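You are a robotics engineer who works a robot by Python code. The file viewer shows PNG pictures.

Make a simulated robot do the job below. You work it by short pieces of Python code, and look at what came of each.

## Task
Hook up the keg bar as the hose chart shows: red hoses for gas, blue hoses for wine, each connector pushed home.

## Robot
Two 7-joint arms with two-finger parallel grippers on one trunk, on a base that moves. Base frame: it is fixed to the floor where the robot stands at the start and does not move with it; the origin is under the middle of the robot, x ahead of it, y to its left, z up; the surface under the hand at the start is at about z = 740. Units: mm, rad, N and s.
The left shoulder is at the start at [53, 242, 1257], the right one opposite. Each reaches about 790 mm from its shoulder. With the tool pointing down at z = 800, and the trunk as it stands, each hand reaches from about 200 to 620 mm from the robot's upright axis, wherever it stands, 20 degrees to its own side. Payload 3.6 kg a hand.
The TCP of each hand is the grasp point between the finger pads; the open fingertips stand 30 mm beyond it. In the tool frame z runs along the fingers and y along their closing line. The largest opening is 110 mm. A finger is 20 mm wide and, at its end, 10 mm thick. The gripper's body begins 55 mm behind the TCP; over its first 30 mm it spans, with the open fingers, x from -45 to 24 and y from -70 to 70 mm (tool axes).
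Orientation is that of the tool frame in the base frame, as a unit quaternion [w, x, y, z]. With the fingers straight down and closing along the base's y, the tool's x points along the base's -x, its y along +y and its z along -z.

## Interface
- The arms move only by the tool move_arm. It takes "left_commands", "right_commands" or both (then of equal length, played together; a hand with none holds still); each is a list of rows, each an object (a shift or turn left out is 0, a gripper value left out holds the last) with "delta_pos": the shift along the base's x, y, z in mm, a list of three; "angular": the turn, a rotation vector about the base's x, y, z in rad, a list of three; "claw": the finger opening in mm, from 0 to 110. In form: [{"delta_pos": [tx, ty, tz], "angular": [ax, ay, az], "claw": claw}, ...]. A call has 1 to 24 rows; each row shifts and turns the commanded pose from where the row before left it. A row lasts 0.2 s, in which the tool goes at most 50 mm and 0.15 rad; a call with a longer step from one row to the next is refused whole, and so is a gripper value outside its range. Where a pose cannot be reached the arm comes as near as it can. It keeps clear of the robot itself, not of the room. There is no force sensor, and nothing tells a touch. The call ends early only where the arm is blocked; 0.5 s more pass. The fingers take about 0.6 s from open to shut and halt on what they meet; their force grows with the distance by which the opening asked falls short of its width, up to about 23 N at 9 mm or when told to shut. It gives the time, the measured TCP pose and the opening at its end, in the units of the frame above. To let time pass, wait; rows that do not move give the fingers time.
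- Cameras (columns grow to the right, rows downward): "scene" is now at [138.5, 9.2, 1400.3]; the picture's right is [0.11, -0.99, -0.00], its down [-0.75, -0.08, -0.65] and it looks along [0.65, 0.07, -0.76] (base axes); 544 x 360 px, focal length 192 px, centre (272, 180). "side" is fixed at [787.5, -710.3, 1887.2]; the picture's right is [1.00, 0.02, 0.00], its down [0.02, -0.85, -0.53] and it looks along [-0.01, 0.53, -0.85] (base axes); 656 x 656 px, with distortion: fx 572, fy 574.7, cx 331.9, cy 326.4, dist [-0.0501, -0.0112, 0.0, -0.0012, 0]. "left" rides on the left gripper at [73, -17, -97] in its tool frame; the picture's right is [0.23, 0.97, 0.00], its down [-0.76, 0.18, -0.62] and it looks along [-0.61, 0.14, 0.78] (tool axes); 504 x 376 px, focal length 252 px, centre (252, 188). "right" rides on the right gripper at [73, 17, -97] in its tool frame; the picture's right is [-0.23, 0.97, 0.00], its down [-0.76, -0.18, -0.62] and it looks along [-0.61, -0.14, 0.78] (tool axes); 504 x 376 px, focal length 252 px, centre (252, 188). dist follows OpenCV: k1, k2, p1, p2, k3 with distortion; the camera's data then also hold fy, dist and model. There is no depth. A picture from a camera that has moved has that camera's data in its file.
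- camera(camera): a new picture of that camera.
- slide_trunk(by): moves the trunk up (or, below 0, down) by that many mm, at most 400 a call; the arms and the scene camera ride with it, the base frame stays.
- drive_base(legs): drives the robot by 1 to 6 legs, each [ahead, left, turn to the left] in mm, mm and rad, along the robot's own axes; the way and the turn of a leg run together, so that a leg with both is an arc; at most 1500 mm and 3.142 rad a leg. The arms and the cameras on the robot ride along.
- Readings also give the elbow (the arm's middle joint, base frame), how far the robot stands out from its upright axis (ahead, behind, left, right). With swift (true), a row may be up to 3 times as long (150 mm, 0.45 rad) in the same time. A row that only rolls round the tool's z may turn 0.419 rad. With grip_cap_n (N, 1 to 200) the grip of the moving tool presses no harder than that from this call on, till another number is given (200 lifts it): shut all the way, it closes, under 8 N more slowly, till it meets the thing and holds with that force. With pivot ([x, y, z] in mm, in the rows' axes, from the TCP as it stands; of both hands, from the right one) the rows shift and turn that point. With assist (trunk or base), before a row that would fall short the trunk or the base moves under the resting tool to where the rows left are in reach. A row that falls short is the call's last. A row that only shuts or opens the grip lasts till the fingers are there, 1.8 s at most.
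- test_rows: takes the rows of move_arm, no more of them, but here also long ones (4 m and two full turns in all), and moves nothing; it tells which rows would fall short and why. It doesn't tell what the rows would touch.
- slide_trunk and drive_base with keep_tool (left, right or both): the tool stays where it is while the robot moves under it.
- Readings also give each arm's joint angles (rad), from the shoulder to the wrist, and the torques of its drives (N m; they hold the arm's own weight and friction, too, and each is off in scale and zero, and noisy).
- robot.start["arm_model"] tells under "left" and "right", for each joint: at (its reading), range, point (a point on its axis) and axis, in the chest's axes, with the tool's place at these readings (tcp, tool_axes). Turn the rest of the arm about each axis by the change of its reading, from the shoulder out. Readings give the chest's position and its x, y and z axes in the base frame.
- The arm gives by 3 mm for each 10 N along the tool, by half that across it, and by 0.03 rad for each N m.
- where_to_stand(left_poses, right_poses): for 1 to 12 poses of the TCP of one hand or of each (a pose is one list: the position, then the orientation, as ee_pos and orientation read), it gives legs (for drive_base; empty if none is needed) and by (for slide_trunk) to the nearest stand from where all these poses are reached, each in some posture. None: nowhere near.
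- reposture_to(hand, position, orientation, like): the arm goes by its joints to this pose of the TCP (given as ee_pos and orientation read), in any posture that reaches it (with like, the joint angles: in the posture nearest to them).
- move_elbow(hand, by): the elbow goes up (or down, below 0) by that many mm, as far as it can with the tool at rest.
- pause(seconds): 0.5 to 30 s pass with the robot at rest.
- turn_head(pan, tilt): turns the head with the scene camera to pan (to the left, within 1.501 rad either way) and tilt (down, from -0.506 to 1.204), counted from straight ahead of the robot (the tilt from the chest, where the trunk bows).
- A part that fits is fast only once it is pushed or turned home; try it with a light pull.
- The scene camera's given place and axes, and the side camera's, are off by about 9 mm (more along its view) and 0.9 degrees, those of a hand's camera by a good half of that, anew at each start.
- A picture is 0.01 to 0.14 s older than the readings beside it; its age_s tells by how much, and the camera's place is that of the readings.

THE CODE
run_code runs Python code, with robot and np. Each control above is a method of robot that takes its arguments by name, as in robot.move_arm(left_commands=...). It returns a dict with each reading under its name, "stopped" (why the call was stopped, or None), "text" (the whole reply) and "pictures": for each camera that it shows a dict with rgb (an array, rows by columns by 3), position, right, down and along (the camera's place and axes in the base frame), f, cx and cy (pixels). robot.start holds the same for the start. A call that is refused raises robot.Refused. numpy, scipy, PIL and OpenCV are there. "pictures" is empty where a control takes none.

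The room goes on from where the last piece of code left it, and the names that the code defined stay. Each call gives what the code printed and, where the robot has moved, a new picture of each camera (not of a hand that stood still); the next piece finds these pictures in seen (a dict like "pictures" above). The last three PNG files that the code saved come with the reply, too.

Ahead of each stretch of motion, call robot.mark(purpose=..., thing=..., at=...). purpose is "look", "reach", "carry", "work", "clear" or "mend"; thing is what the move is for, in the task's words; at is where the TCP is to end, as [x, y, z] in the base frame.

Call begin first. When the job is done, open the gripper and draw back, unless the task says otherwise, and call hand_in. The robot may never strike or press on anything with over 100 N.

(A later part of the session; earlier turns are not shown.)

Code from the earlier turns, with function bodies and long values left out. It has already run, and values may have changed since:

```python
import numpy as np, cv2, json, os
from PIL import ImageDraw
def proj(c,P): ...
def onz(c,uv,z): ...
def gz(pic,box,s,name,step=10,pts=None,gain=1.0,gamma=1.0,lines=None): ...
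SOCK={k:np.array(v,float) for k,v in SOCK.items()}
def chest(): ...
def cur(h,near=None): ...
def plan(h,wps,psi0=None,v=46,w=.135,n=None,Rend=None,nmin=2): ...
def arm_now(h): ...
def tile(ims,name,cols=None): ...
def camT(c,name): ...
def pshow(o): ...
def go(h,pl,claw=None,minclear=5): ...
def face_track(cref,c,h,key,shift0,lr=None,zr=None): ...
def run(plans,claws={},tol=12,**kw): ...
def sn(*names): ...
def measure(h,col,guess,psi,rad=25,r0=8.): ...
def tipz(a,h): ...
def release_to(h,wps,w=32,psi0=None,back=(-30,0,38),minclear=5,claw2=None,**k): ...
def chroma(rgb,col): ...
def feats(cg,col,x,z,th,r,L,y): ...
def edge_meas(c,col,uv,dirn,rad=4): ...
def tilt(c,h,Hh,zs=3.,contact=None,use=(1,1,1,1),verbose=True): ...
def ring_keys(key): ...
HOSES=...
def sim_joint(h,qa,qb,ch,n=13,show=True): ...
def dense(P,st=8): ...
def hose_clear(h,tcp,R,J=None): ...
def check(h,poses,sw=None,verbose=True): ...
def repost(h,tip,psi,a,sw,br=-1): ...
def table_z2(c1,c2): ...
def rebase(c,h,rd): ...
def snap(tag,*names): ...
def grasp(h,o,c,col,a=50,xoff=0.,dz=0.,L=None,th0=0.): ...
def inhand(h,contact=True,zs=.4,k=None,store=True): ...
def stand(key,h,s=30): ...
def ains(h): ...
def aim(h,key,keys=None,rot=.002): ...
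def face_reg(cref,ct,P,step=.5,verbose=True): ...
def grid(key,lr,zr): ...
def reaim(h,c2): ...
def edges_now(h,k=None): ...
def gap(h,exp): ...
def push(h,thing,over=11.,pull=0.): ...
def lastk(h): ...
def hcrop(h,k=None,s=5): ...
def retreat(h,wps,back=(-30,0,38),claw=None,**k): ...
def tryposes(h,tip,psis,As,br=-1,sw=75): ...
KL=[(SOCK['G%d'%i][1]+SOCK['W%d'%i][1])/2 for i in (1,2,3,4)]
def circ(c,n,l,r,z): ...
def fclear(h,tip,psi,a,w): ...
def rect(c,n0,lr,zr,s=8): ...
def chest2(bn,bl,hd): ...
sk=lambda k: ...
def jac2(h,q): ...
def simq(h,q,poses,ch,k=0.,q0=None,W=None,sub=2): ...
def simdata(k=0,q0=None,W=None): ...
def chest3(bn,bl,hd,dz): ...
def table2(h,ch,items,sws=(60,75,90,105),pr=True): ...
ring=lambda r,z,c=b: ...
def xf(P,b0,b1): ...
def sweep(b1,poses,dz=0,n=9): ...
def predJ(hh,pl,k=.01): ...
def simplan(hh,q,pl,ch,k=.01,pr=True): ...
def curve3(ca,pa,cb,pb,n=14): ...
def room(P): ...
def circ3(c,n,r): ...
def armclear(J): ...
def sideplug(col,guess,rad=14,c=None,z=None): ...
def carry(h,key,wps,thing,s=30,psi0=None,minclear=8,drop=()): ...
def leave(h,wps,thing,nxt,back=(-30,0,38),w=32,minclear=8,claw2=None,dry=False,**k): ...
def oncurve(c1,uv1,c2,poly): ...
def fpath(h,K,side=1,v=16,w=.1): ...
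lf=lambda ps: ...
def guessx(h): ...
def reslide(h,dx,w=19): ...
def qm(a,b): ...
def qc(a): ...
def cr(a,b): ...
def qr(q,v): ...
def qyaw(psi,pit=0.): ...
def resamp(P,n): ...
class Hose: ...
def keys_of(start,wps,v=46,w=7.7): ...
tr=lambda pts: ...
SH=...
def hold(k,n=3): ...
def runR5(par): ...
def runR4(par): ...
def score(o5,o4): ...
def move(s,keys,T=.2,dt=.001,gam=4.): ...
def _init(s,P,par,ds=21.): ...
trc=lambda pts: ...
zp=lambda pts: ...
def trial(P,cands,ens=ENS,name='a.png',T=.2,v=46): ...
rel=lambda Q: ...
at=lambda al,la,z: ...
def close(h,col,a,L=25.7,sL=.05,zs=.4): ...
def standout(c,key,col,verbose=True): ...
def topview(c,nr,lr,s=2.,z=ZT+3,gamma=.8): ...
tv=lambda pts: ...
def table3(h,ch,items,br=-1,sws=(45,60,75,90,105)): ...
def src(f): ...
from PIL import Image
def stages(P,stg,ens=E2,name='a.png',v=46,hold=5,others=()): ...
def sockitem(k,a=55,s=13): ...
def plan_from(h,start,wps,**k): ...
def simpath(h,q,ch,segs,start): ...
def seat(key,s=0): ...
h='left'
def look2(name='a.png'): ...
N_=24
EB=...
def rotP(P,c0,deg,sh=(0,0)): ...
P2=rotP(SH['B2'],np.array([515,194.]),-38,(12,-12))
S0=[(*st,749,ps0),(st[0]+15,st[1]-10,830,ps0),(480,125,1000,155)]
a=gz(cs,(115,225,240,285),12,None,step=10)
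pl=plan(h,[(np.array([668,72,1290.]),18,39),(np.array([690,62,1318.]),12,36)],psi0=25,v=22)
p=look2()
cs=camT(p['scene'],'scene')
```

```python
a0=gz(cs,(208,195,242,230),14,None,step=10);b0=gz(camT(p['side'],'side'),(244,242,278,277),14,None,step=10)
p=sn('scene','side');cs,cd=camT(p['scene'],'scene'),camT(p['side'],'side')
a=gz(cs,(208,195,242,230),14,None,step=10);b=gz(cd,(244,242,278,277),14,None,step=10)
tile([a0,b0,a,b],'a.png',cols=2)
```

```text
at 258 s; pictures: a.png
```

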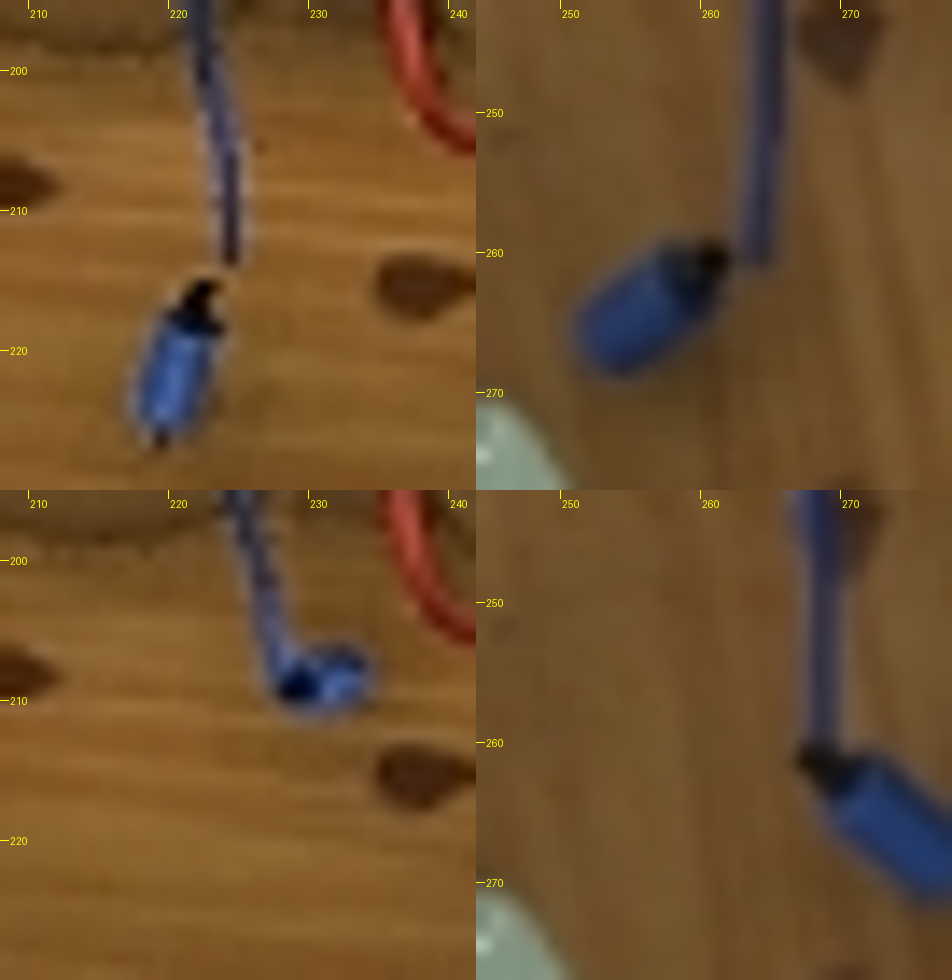

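```python
import copy
EF=dict(EB);EF['c1']=np.zeros(N_,bool)
def advance(H,last,wps,v=46,hold=4):
    k=np.vstack([keys_of(last,wps,v=v),[wps[-1]]*hold]) if hold else keys_of(last,wps,v=v);H.move(k);return k
H0=Hose(P2,EF);advance(H0,S0[0],S0[1:]);advance(H0,S0[-1],[(555,105,1100,95),(605,92,1190,50),(640,82,1260,25)]);advance(H0,(640,82,1260,25),[(690,62,1326,12)],v=22,hold=10)
print(np.percentile(H0.tail(),[10,50,90],axis=0).round())
def views(Hs,ks,name='a.png',others=()):
    sc=.7;ims=[]
    for H,k in zip(Hs,ks):
        im=Image.new('RGB',(680,440),'white');d=ImageDraw.Draw(im);U=lambda p:((460-p[1])*sc,(860-p[0])*sc);Pt=H.pts()
        d.rectangle([*U((860,406)),*U((318,-480))],outline='brown');d.rectangle([*U((520,-210)),*U((333,-480))],outline='gray')
        for l,r_ in [(l,60) for l in KL]+[(281,40)]: n_=755 if r_==60 else 779;d.ellipse([*U((n_+r_,l+r_)),*U((n_-r_,l-r_))],outline='black')
        for Q in HOSES.values(): d.line([U(p) for p in Q],fill=(255,190,190),width=2)
        for o in others: d.line([U(p) for p in SH[o]],fill='cyan',width=2)
        d.line([U(p) for p in k],fill='orange')
        for i in range(len(Pt)): d.line([U(p) for p in Pt[i]],fill='blue');d.line([U(p) for p in Pt[i,-2:]],fill='black',width=3)
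        ims.append(im);t=H.tail();print('n %s l %s z %s psi %s'%tuple(np.percentile(t[:,j]%(360 if j==3 else 1e9),[10,50,90]).round() for j in range(4)))
    tile(ims,name,cols=2)
SH['B1']=[(477,308),(480,260),(485,190),(478,150),(485,100),(495,60),(518,45),(535,62),(528,110),(518,160),(500,200),(480,255),(458,308)]
C0=(690,62,1326,12);Hs=[];ks=[]
for wps in ([(640,60,1365,12),(470,50,1365,20),(420,30,1300,30),(450,-50,1150,45),(540,-150,1070,20),(677,-176,985,0)],
            [(640,60,1365,12),(470,0,1365,20),(400,-30,1300,30),(440,-80,1150,45),(540,-160,1070,20),(677,-176,985,0)],
            [(640,60,1365,12),(450,40,1365,20),(380,30,1290,30),(420,-110,1130,45),(540,-180,1070,20),(677,-176,985,0)],
            [(640,60,1365,12),(450,-20,1365,20),(380,-50,1300,30),(480,-100,1150,45),(570,-160,1060,20),(677,-176,985,0)]):
    H=copy.deepcopy(H0);k=advance(H,C0,wps);advance(H,wps[-1],[seat('W3')],v=10,hold=10);Hs.append(H);ks.append(k)
views(Hs,ks,others=['B1','B3','R1'])
```

```text
[[588.  81. 760.  31. -88.]
 [618.  90. 762. 147. -75.]
 [634. 108. 762. 148. -53.]]
n [413. 437. 480.] l [10. 45. 63.] z [749. 749. 749.] psi [ 19. 139. 217.]
n [408. 433. 464.] l [6.e+00 2.e+01 1.e+09] z [749. 749. 749.] psi [141. 203. 337.]
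n [403. 422. 463.] l [8.0e+00 3.4e+01 1.0e+09] z [749. 749. 749.] psi [ 25. 139. 178.]
n [379. 414. 455.] l [1.e+09 1.e+09 1.e+09] z [749. 749. 749.] psi [  9. 189. 340.]
at 258 s; pictures: a.png
```

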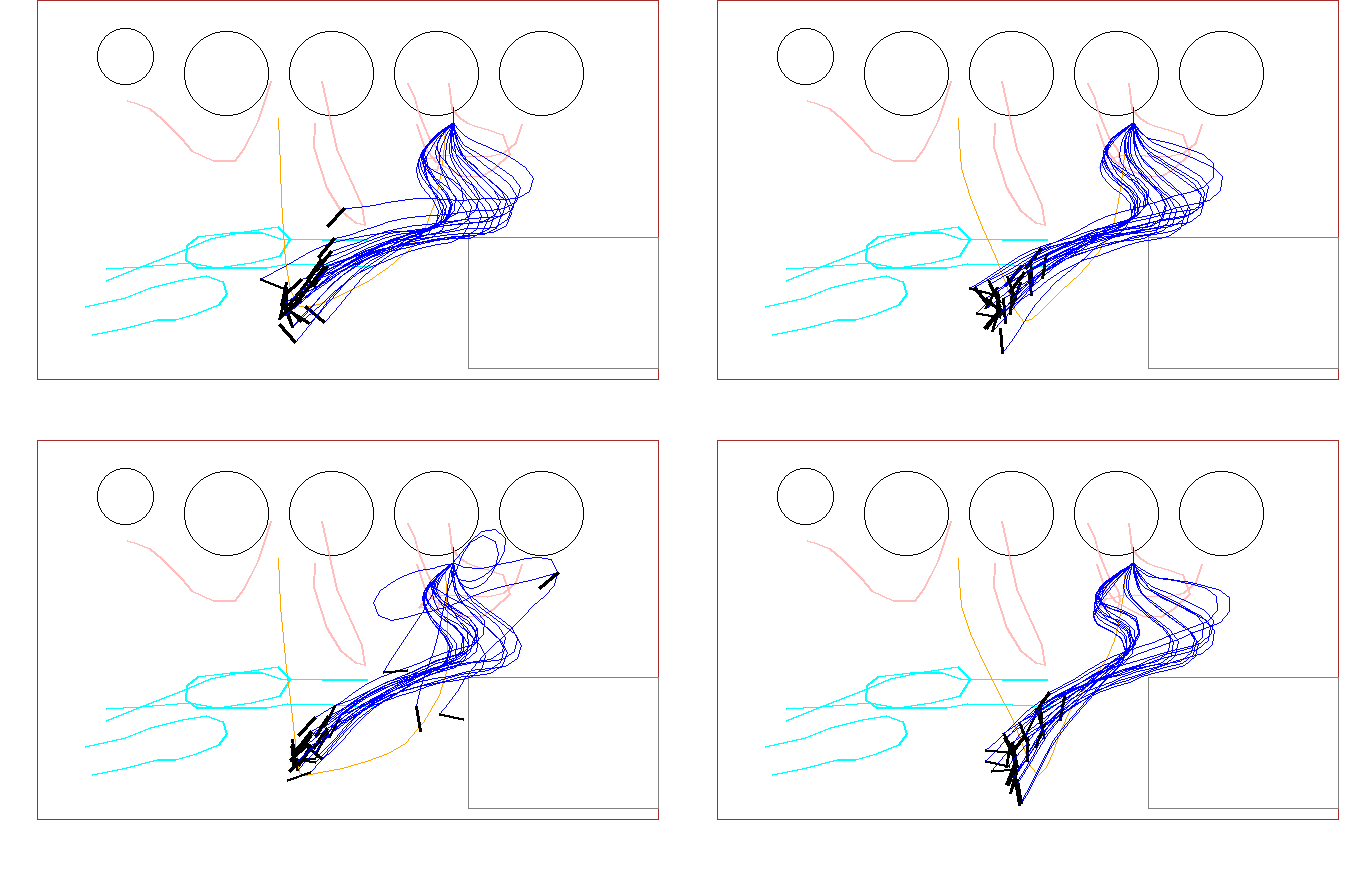

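```python
def views(Hs,ks,name='a.png',others=()):
    sc=.7;ims=[]
    for H,k in zip(Hs,ks):
        im=Image.new('RGB',(680,400),'white');d=ImageDraw.Draw(im);U=lambda p:((460-p[1])*sc,(860-p[0])*sc);Pt=H.pts()
        d.rectangle([*U((860,406)),*U((318,-480))],outline='brown');d.rectangle([*U((520,-210)),*U((333,-480))],outline='gray')
        for l,r_ in [(l,60) for l in KL]+[(281,40)]: n_=755 if r_==60 else 779;d.ellipse([*U((n_+r_,l+r_)),*U((n_-r_,l-r_))],outline='black')
        for Q in HOSES.values(): d.line([U(p) for p in Q],fill=(255,190,190),width=2)
        for o in others: d.line([U(p) for p in SH[o]],fill='cyan',width=2)
        d.line([U(p) for p in k],fill='orange')
        for i in range(len(Pt)): d.line([U(p) for p in Pt[i]],fill='blue');d.line([U(p) for p in Pt[i,-2:]],fill='black',width=3)
        ims.append(im);t=H.tail();t[:,3]%=360;print('n %s l %s z %s psi %s'%tuple(np.percentile(t[:,j],[10,30,50,70,90]).round() for j in range(4)))
    tile(ims,name,cols=2)
Hs=[];ks=[];CW=[]
for top,wps in (((410,110,1365,30),[(405,60,1290,35),(420,-70,1200,45),(500,-170,1110,30),(600,-180,1040,10),(677,-176,985,0)]),
            ((400,80,1365,30),[(400,30,1290,35),(440,-90,1190,45),(540,-165,1100,20),(620,-176,1040,5),(677,-176,985,0)]),
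            ((400,150,1365,30),[(400,90,1290,35),(420,-70,1200,45),(520,-165,1120,20),(620,-176,1050,5),(677,-176,985,0)]),
            ((385,60,1365,30),[(400,10,1290,35),(470,-100,1210,45),(580,-165,1130,20),(650,-176,1050,5),(677,-176,985,0)])):
    H=copy.deepcopy(H0);advance(H,C0,[(650,65,1365,15),top],hold=6);k=advance(H,top,wps,v=40);advance(H,wps[-1],[seat('W3')],v=10,hold=10);Hs.append(H);ks.append(k)
    simpath(h,arm_now(h)[0],chest(),[('top',[((650,65,1365),15,36),(top[:3],top[3],40)]),('lay',[(w[:3],w[3],a_) for w,a_ in zip(wps,(44,48,52,55,56))])],cur(h,12))
views(Hs,ks,others=['B1','B3','R1'])
```

```text
top   rows  9 margin  0.03 (row 8 j5) sw  57 arm (330, 'reg') hose (296, 'grip-A')
  lay   rows 16 margin  0.04 (row 0 j5) sw  85 arm (124, 'chart') hose (-2, 'grip-C')
  top   rows  9 margin -0.01 (row 8 j5) sw  45 arm (330, 'reg') hose (296, 'grip-A')
  lay   rows 15 margin  0.01 (row 0 j5) sw  87 arm (124, 'chart') hose (-2, 'grip-C')
  top   rows  9 margin  0.01 (row 8 j5) sw  72 arm (331, 'reg') hose (297, 'grip-A')
  lay   rows 17 margin  0.02 (row 0 j5) sw  90 arm (124, 'chart') hose (-2, 'grip-C')
  top   rows  9 margin -0.06 (row 8 j5) sw  36 arm (331, 'reg') hose (297, 'grip-A')
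  lay   rows 15 margin -0.04 (row 0 j5) sw  90 arm (124, 'chart') hose (-2, 'grip-C')
n [383. 388. 395. 431. 459.] l [-9.  7. 70. 86. 95.] z [749. 749. 749. 749. 749.] psi [124. 137. 144. 149. 154.]
n [372. 378. 383. 441. 468.] l [-27.  -6.  56.  65.  68.] z [749. 749. 749. 749. 749.] psi [126. 139. 148. 151. 156.]
n [380. 388. 400. 447. 477.] l [-34. -14.  55.  74. 120.] z [749. 749. 749. 749. 749.] psi [127. 137. 146. 149. 151.]
n [366. 376. 393. 408. 514.] l [-100.  -40.   -1.   25.   47.] z [727. 749. 749. 749. 749.] psi [134. 145. 148. 151. 169.]
at 258 s; pictures: a.png
```

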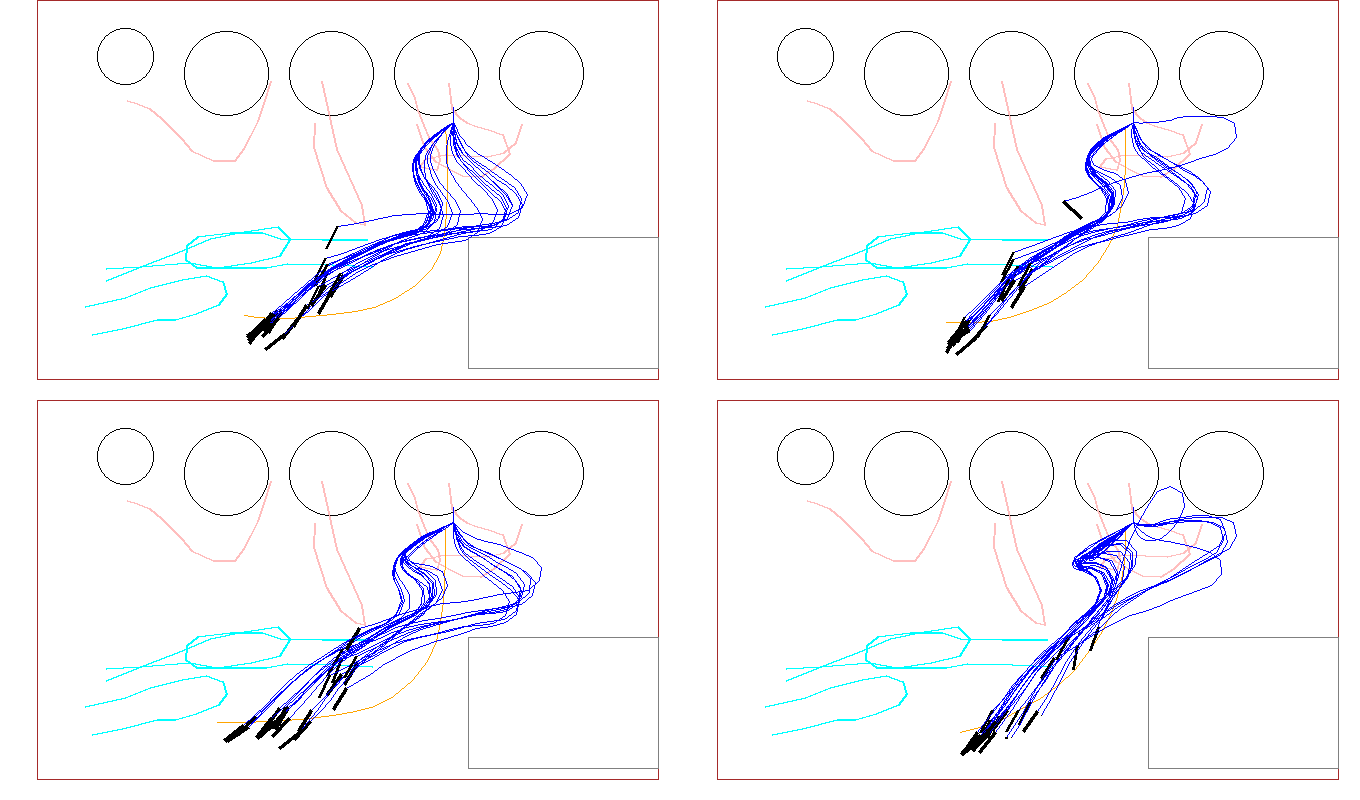

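```python
A_=lambda *x:np.array(x,float)
def W_(*rows): return [(A_(*r[:3]),r[3],r[4]) for r in rows]
pl1=plan(h,W_((655,68,1362,18,36),(425,112,1368,42,40)),psi0=12,v=40)
simplan(h,arm_now(h)[0],pl1,chest());check(h,pl1)
simpath(h,arm_now(h)[0],chest(),[('top',[((655,68,1362),18,36),((425,112,1368),42,40)]),('lay',[((412,60,1290),45,44),((425,-70,1200),48,48),((500,-165,1110),30,52),((590,-175,1050),10,55),((655,-172,1025),0,56)])],cur(h,12))
```

```text
sim sw [107 103  93  83  74  66  58  52  48] margin 0.01 row 8 joint 5 arm (330, 'reg') all (230, 'grip-tap2') hose (322, 'grip-A')
left 9 rows; clear ((230, 'grip-tap2'), 0) hose ((334, 'grip-A'), 2) | every row is in reach
  top   rows  8 margin  0.01 (row 7 j5) sw  49 arm (332, 'reg') hose (297, 'grip-A')
  lay   rows 15 margin  0.01 (row 0 j5) sw  85 arm (155, 'chart') hose (33, 'grip-C')
at 260 s; pictures: scene, side
```

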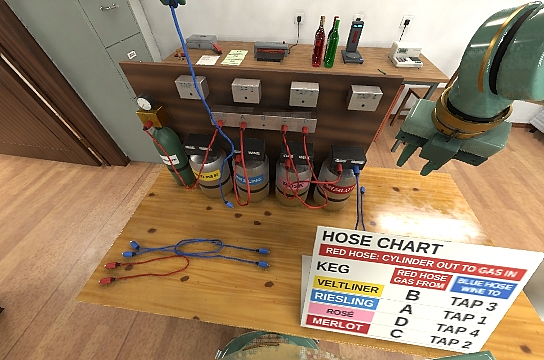

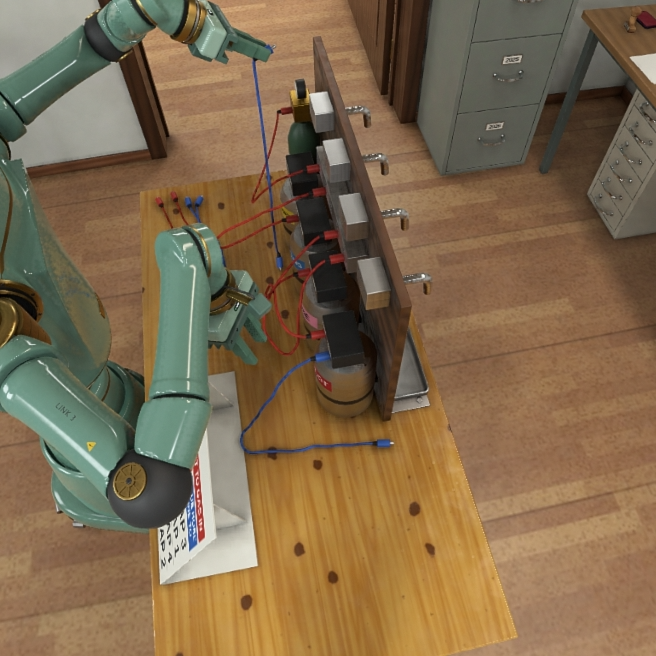

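```python
for ps,a1 in ((42,40),(25,40),(10,40),(25,32),(40,30),(10,30),(55,25)):
    print(ps,a1);simpath(h,arm_now(h)[0],chest(),[('top',[((655,68,1362),14,35),((425,112,1368),ps,a1)]),('lay',[((412,60,1290),(ps+45)/2,a1+6),((425,-70,1200),48,(a1+56)/2),((500,-165,1110),30,52),((590,-175,1050),10,55),((655,-172,1025),0,56)])],cur(h,12))
```

```text
42 40
  top   rows  8 margin  0.01 (row 7 j5) sw  49 arm (330, 'reg') hose (297, 'grip-A')
  lay   rows 15 margin  0.01 (row 0 j5) sw  84 arm (155, 'chart') hose (33, 'grip-C')
25 40
  top   rows  8 margin  0.10 (row 7 j5) sw  68 arm (330, 'reg') hose (297, 'grip-A')
  lay   rows 15 margin  0.07 (row 1 j5) sw  85 arm (155, 'chart') hose (33, 'grip-C')
10 40
  top   rows  8 margin  0.16 (row 7 j5) sw  92 arm (331, 'reg') hose (298, 'grip-A')
  lay   rows 15 margin  0.11 (row 2 j4) sw  86 arm (155, 'chart') hose (33, 'grip-C')
25 32
  top   rows  8 margin  0.15 (row 7 j4) sw  63 arm (330, 'reg') hose (298, 'grip-A')
  lay   rows 15 margin  0.08 (row 2 j4) sw  86 arm (155, 'chart') hose (33, 'grip-C')
40 30
  top   rows  8 margin  0.07 (row 7 j1) sw  43 arm (330, 'reg') hose (297, 'grip-A')
  lay   rows 15 margin  0.07 (row 0 j1) sw  85 arm (155, 'chart') hose (33, 'grip-C')
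10 30
  top   rows  8 margin  0.09 (row 7 j4) sw  91 arm (331, 'reg') hose (298, 'grip-A')
  lay   rows 15 margin  0.00 (row 2 j4) sw  87 arm (155, 'chart') hose (33, 'grip-C')
55 25
  top   rows  9 margin -0.08 (row 8 j1) sw  28 arm (330, 'reg') hose (297, 'grip-A')
  lay   rows 15 margin -0.06 (row 0 j1) sw  85 arm (155, 'chart') hose (33, 'grip-C')
at 260 s; pictures: none, as the robot has not moved
```

```python
pl1=plan(h,W_((660,72,1362,12,36),(425,112,1368,12,40)),psi0=12,v=36)
go(h,pl1);p=look2()
```

```text
left 10 rows; clear ((229, 'grip-tap2'), 0) hose ((333, 'grip-A'), 2) | every row is in reach
left tip [ 425.82  111.12 1368.17] psi,a [11.9 40.1] lag [ 0.84 -0.82  0.2 ] [-0.12  0.06 -0.09] w 14.2 sw 87 q [ 2.52  0.91 -1.16  2.29  2.68 -2.33 -0.88] [(444, 'grip-tap1'), (447, 'upper-chart')]
at 263 s; pictures: scene, left, side, a.png
```

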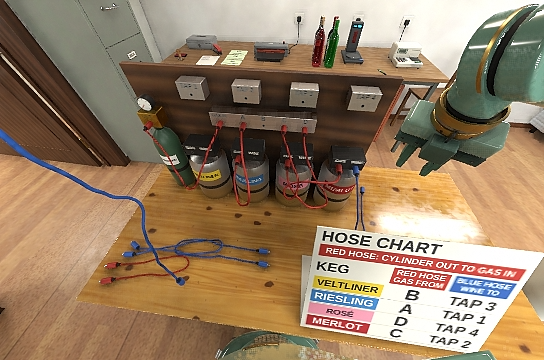

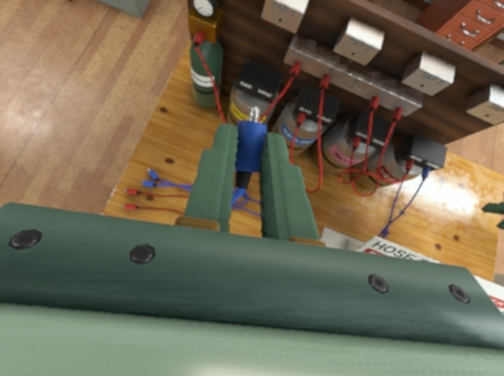

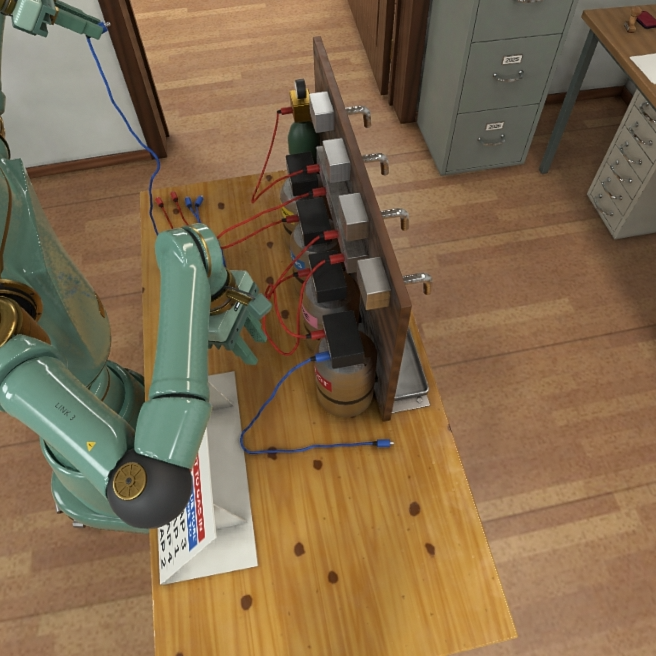

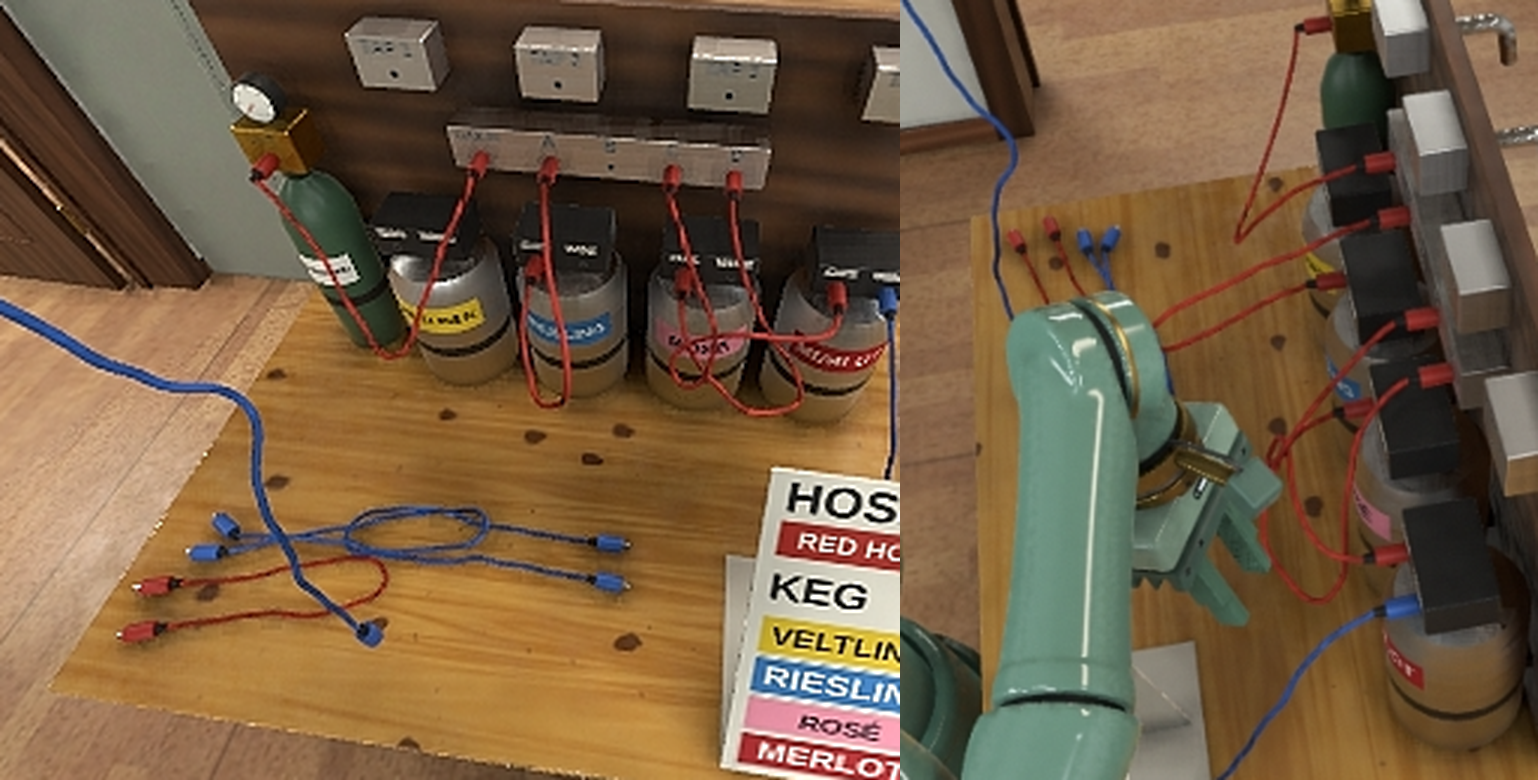

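```python
p=look2();cs=camT(p['scene'],'scene')
a=p['scene']['rgb'].astype(int);m=(a[...,2]>a[...,0]+30);m[:268]=0;m[:,:150]=0;m[:,215:]=0;m[310:]=0
ys,xs=np.nonzero(m);j=ys.argmax();print(xs[j],ys[j],onz(cs,np.array([xs[j]+.5,ys[j]-2.]),795))
pl=plan(h,W_((418,60,1290,26,46),(430,-70,1200,48,49),(500,-165,1110,30,52),(590,-175,1050,10,55),(655,-172,1025,0,56)),psi0=12,v=38)
simplan(h,arm_now(h)[0],pl,chest());check(h,pl)
```

```text
179 281 [397.74 118.53 795.  ]
sim sw [80 69 58 49 43 38 35 35 38 42 48 54 62 70 77 81 83] margin 0.11 row 2 joint 4 arm (155, 'chart') all (90, 'grip-chart') hose (33, 'grip-C')
left 17 rows; clear ((90, 'grip-chart'), 14) hose ((33, 'grip-C'), 16) | left hand would fall short: row 5, 6, 7, 8, 9, 10 (row 5: the arm would meet the robot's body; short by 35.0 mm and 0.105 rad; another posture of the arm reaches the last pose; with assist the robot looks for a place from which the rows are in reach)
at 266 s; pictures: scene, side, a.png
```

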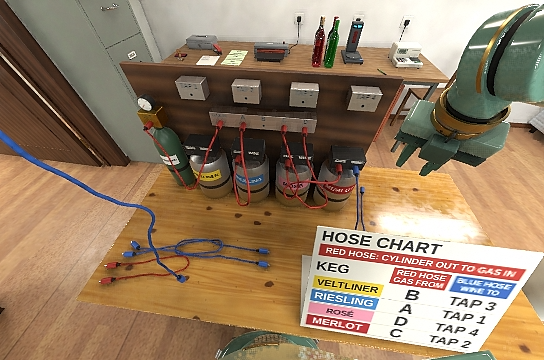

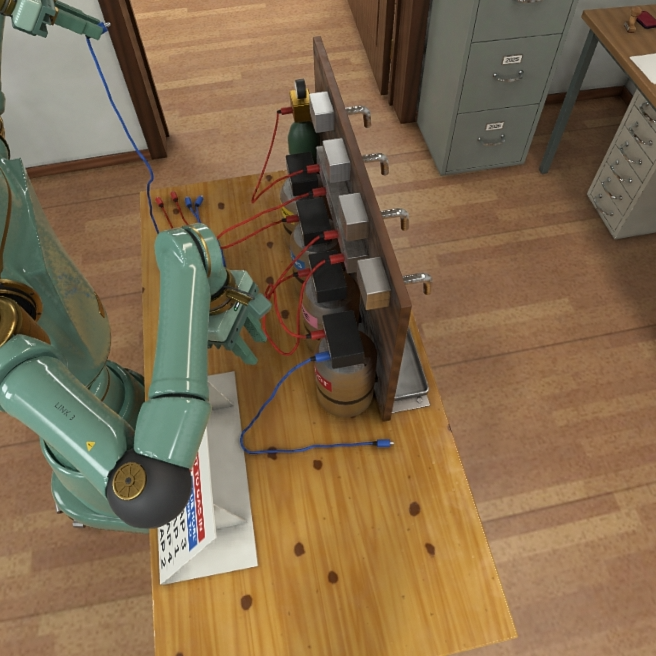

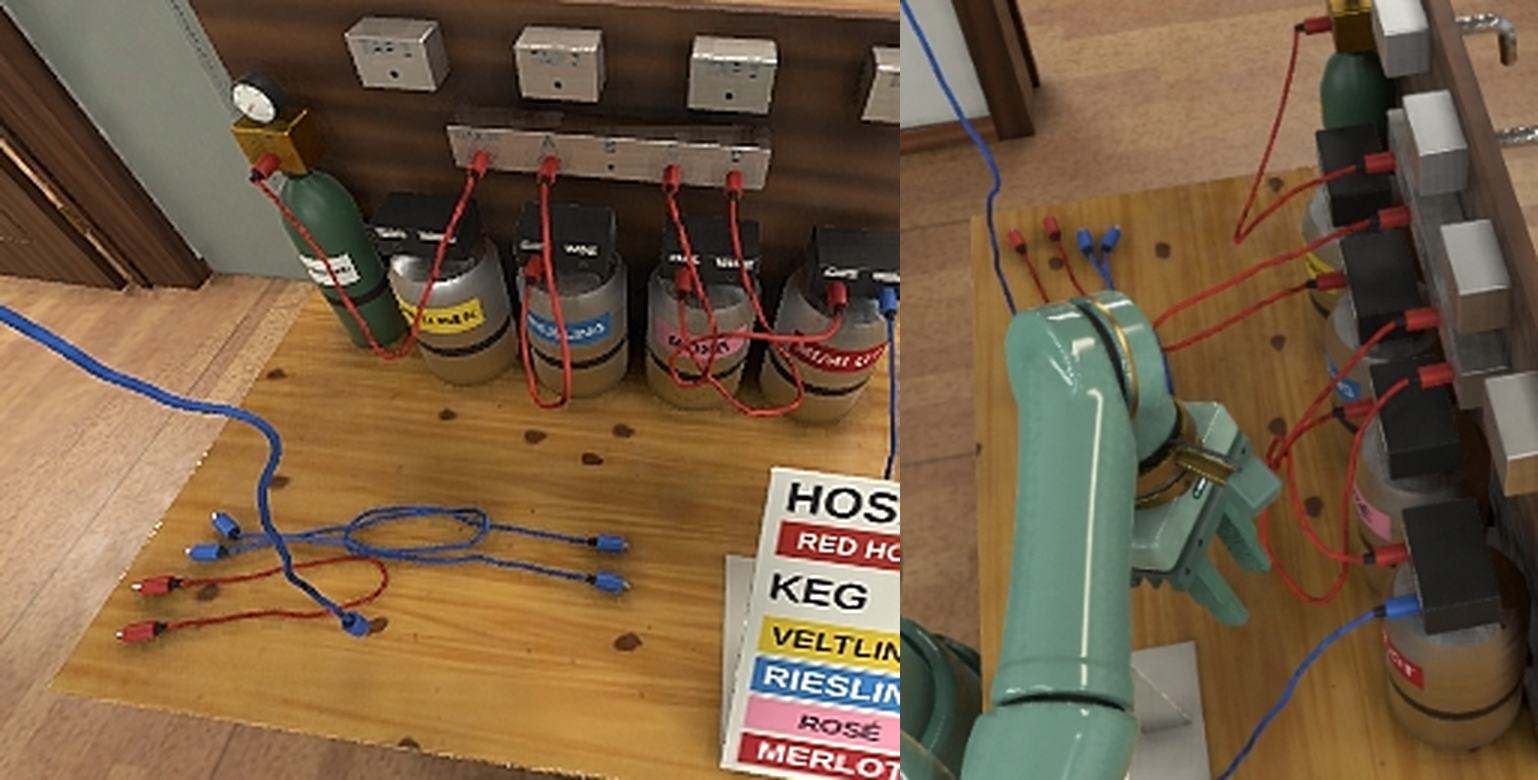

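```python
top=(425,112,1368,12);H1=copy.deepcopy(H0);advance(H1,C0,[(660,72,1362,12),top],v=36,hold=20);print(np.percentile(H1.tail(),[10,50,90],axis=0).round())
CAND=[[(432,75,1290,22,47),(470,-15,1190,40,56),(505,-115,1120,35,60),(580,-170,1060,12,58),(655,-172,1025,0,56)],
      [(440,70,1290,22,47),(490,-30,1205,40,55),(525,-125,1135,32,58),(590,-172,1065,12,57),(655,-172,1025,0,56)],
      [(428,85,1280,22,47),(450,10,1170,42,58),(490,-100,1100,40,62),(570,-168,1055,15,58),(655,-172,1025,0,56)],
      [(435,80,1300,22,47),(485,-10,1220,45,56),(520,-130,1160,35,60),(590,-180,1080,12,57),(655,-172,1025,0,56)]]
Hs=[];ks=[]
for w in CAND:
    pl=plan(h,W_(*w),psi0=12,v=38);simplan(h,arm_now(h)[0],pl,chest());check(h,pl)
    H=copy.deepcopy(H1);k=advance(H,top,[x[:4] for x in w],v=38);advance(H,w[-1][:4],[(690,-176,962,0),seat('W3')],v=14,hold=10);Hs.append(H);ks.append(k)
views(Hs,ks,others=['B1','B3','R1'])
```

```text
[[372. 115. 770. 113. -90.]
 [380. 118. 783. 125. -90.]
 [388. 123. 796. 132. -90.]]
sim sw [82 75 67 62 58 55 55 56 57 59 62 67 72 79 85 89 91] margin 0.12 row 2 joint 4 arm (155, 'chart') all (95, 'grip-chart') hose (33, 'grip-C')
left 17 rows; clear ((95, 'grip-chart'), 14) hose ((33, 'grip-C'), 16) | every row is in reach
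sim sw [82 75 68 62 58 55 54 55 57 60 65 71 78 85 89 91] margin 0.14 row 2 joint 4 arm (155, 'chart') all (98, 'grip-plugD') hose (33, 'grip-C')
left 16 rows; clear ((98, 'grip-plugD'), 15) hose ((33, 'grip-C'), 15) | every row is in reach
sim sw [84 77 71 65 60 58 57 58 58 59 60 63 67 72 78 85 89 91] margin 0.06 row 3 joint 4 arm (155, 'chart') all (91, 'grip-chart') hose (33, 'grip-C')
left 18 rows; clear ((91, 'grip-chart'), 15) hose ((33, 'grip-C'), 17) | every row is in reach
sim sw [82 75 67 61 56 54 53 54 55 57 61 67 73 80 86 90 92] margin 0.15 row 2 joint 4 arm (155, 'chart') all (98, 'grip-plugD') hose (33, 'grip-C')
left 17 rows; clear ((98, 'grip-plugD'), 16) hose ((33, 'grip-C'), 16) | every row is in reach
n [393. 398. 406. 447. 479.] l [-15.   6.  77.  93. 103.] z [749. 749. 749. 749. 749.] psi [124. 134. 140. 144. 147.]
n [394. 398. 408. 450. 478.] l [-20.   3.  68.  86. 103.] z [749. 749. 749. 749. 749.] psi [124. 134. 139. 143. 145.]
n [393. 397. 408. 445. 479.] l [ -9.  19.  85.  98. 103.] z [749. 749. 749. 749. 749.] psi [124. 134. 140. 142. 146.]
n [396. 400. 412. 454. 484.] l [-30.   6.  58.  72. 103.] z [749. 749. 749. 749. 749.] psi [124. 132. 137. 141. 144.]
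at 266 s; pictures: scene, side, a.png
```

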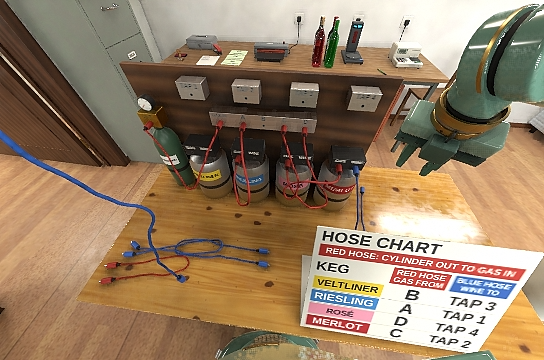

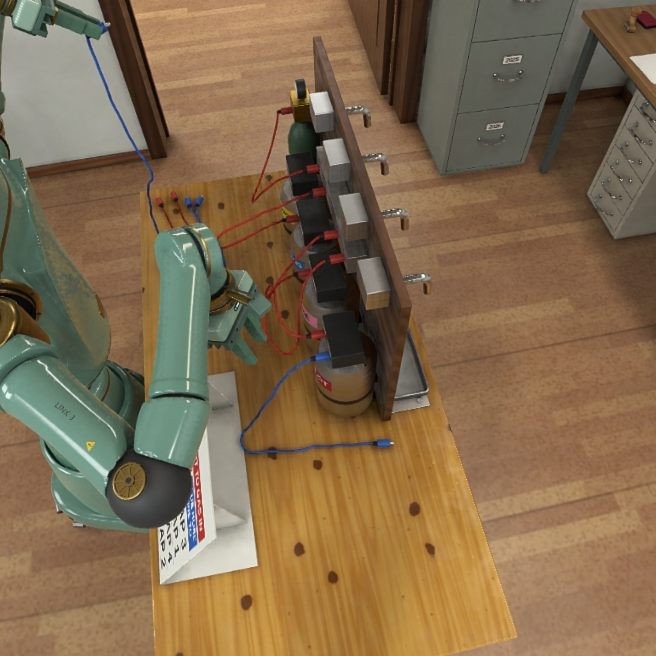

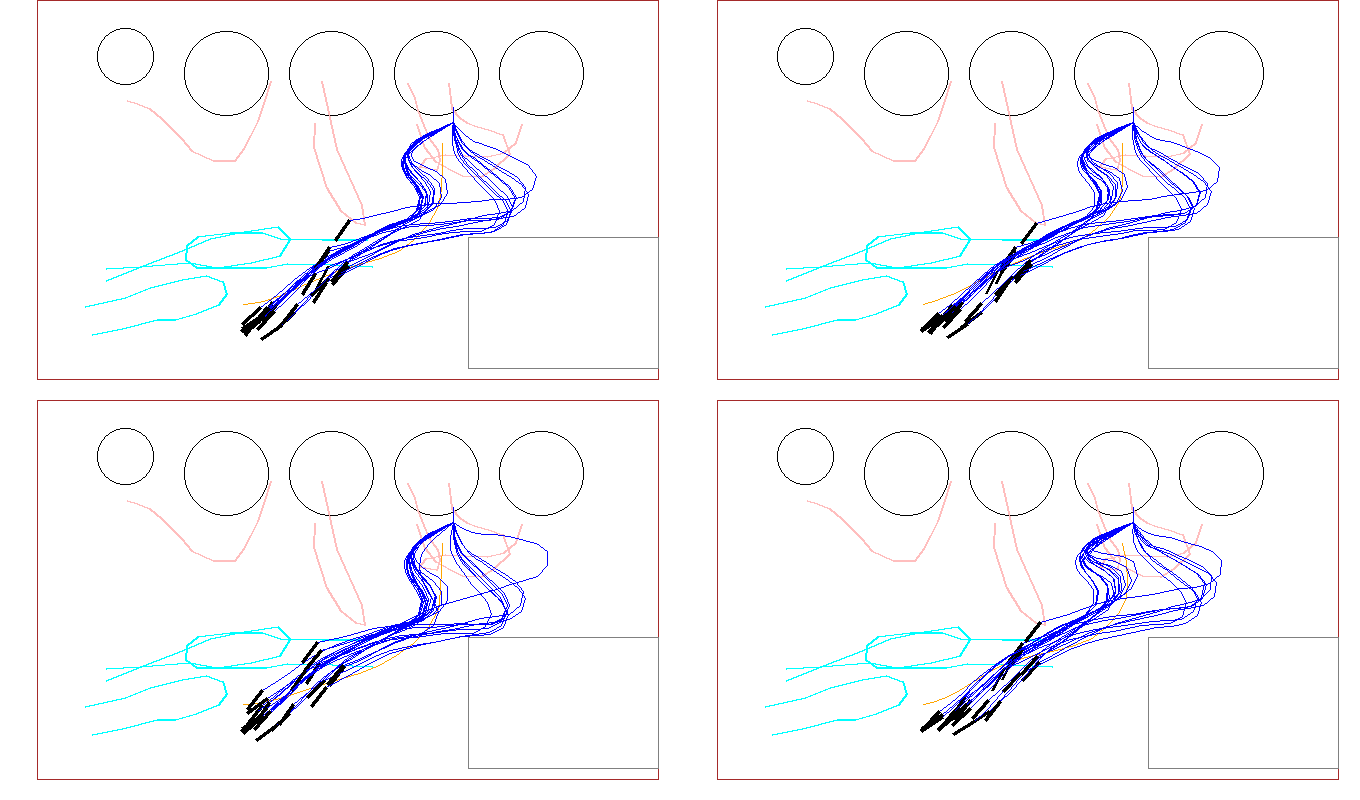

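```python
pl=plan(h,W_(*CAND[1]),psi0=12,v=38);go(h,pl);p=look2()
cs=camT(p['scene'],'scene');tile([topview(cs,(320,700),(-300,410),s=2.)],'b.png')
p=sn(h);gz(p[h],(110,0,400,250),4,'c.png',step=20,gamma=.7)
```

```text
left 16 rows; clear ((98, 'grip-plugD'), 15) hose ((33, 'grip-C'), 15) | every row is in reach
left tip [ 656.69 -171.4  1024.59] psi,a [-0.1 56. ] lag [ 1.68  0.66 -0.41] [-0.07 -0.02 -0.11] w 14.2 sw 91 q [ 1.63 -0.07 -1.59  1.57  1.47 -1.77 -1.15] [(96, 'grip-plugD'), (109, 'cam-tap3')]
at 270 s; pictures: scene, left, side, a.png, b.png, c.png
```

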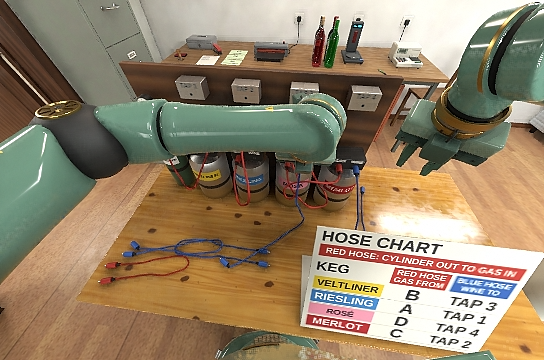

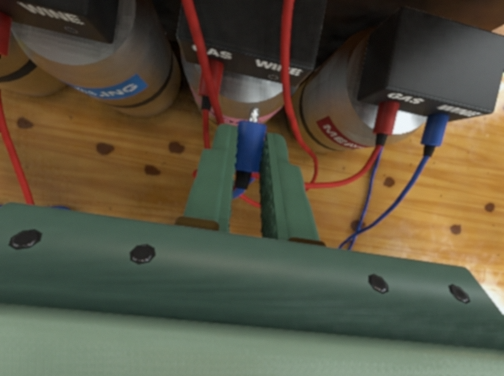

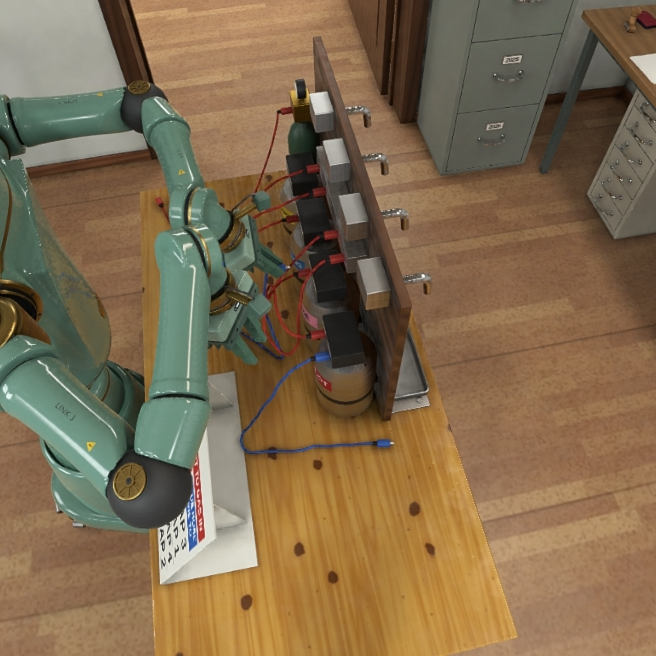

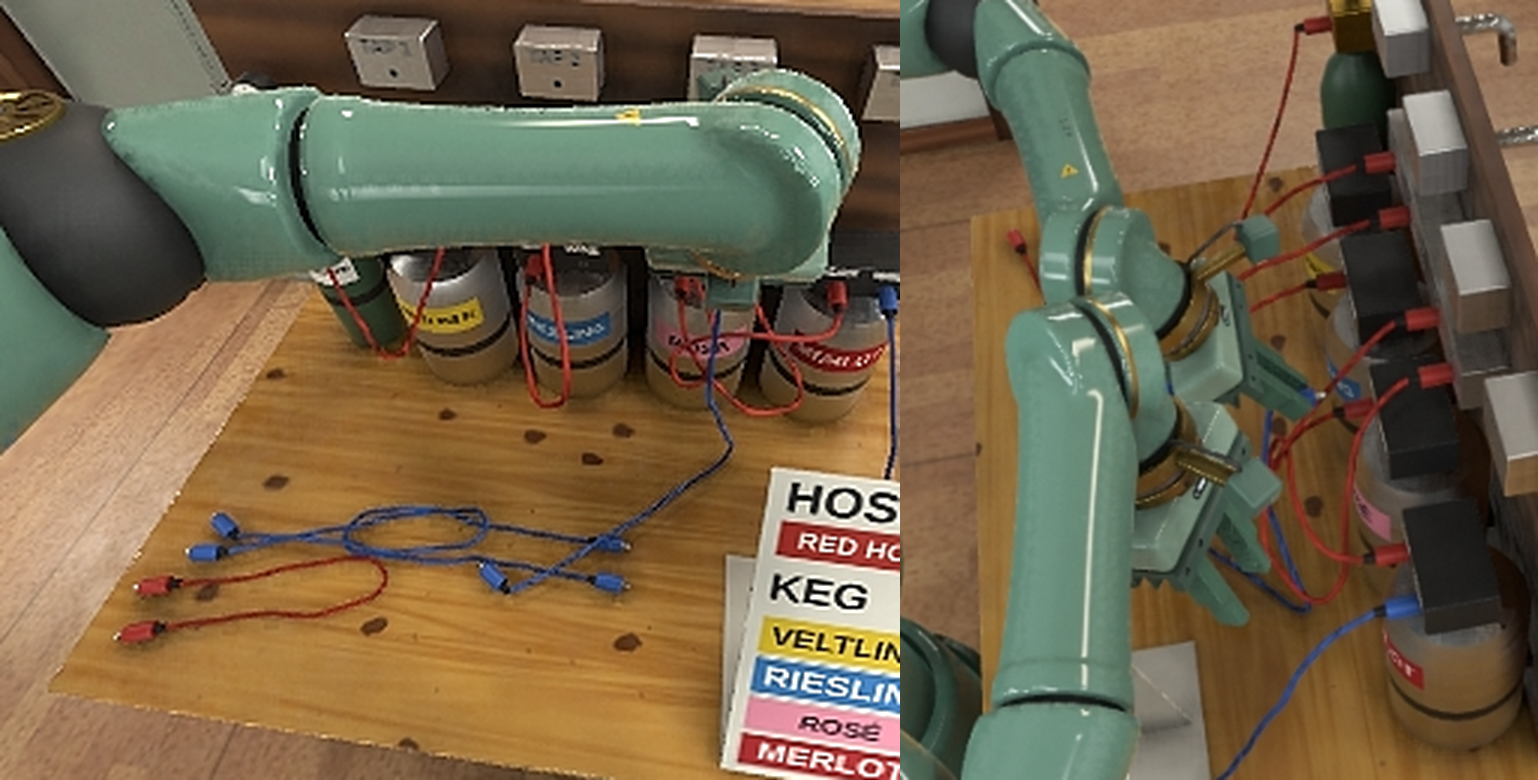

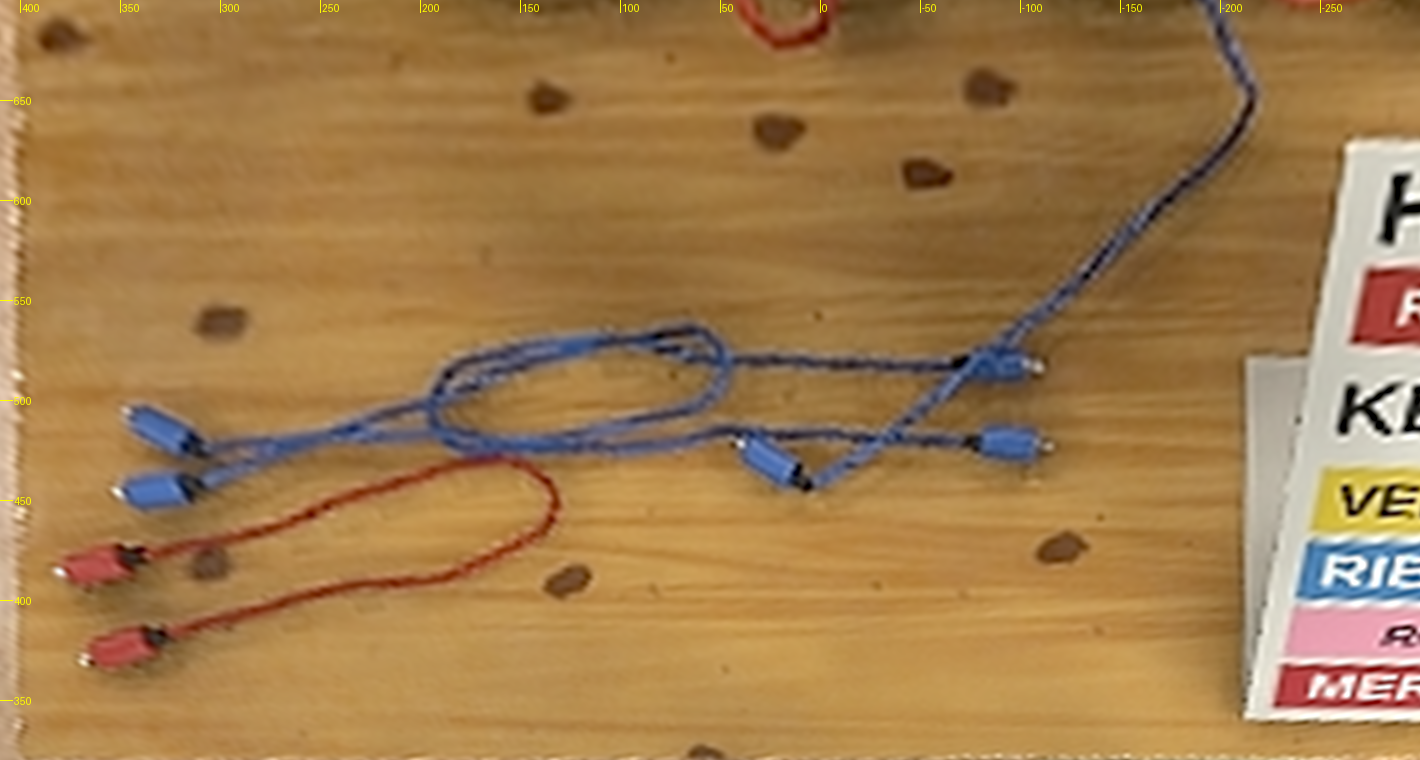

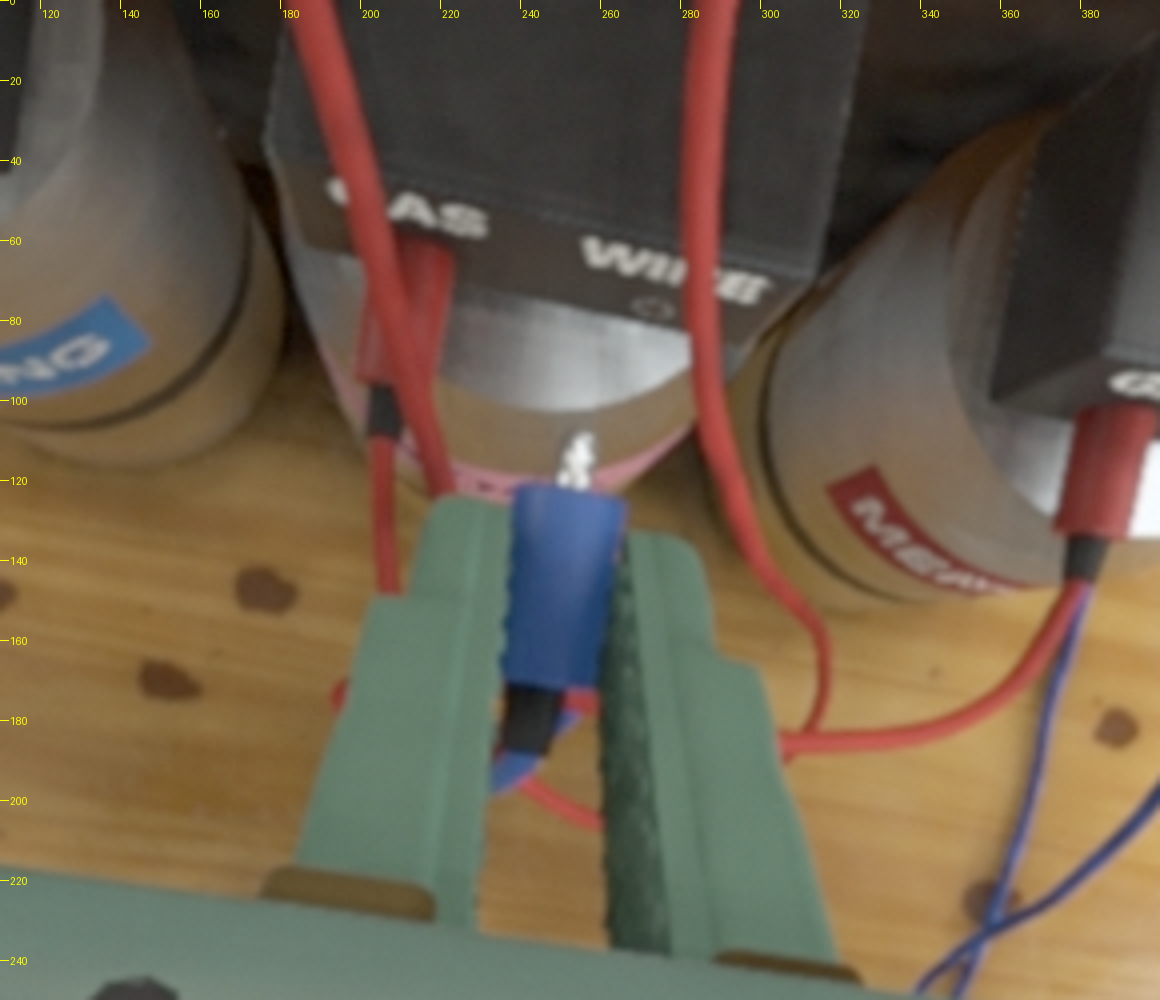

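```python
p=sn(h,'side','scene');c=camT(p[h],h);cd=camT(p['side'],'side')
a=gz(c,(150,0,400,240),3.6,None,step=20,gamma=.7,lines=[proj(c,np.array(HOSES[k],float)) for k in 'CD'],pts=list(proj(c,np.array([SOCK['W3'],SOCK['G3'],SOCK['G4'],SOCK['W4']]))))
b=gz(cd,(240,230,360,370),6.2,None,step=20,lines=[proj(cd,np.array(HOSES[k],float)) for k in 'CD'])
tile([a,b],'a.png'); print(ring_keys('W3'))
```

```text
['G1', 'W1', 'W2', 'W3']
at 270 s; pictures: a.png
```

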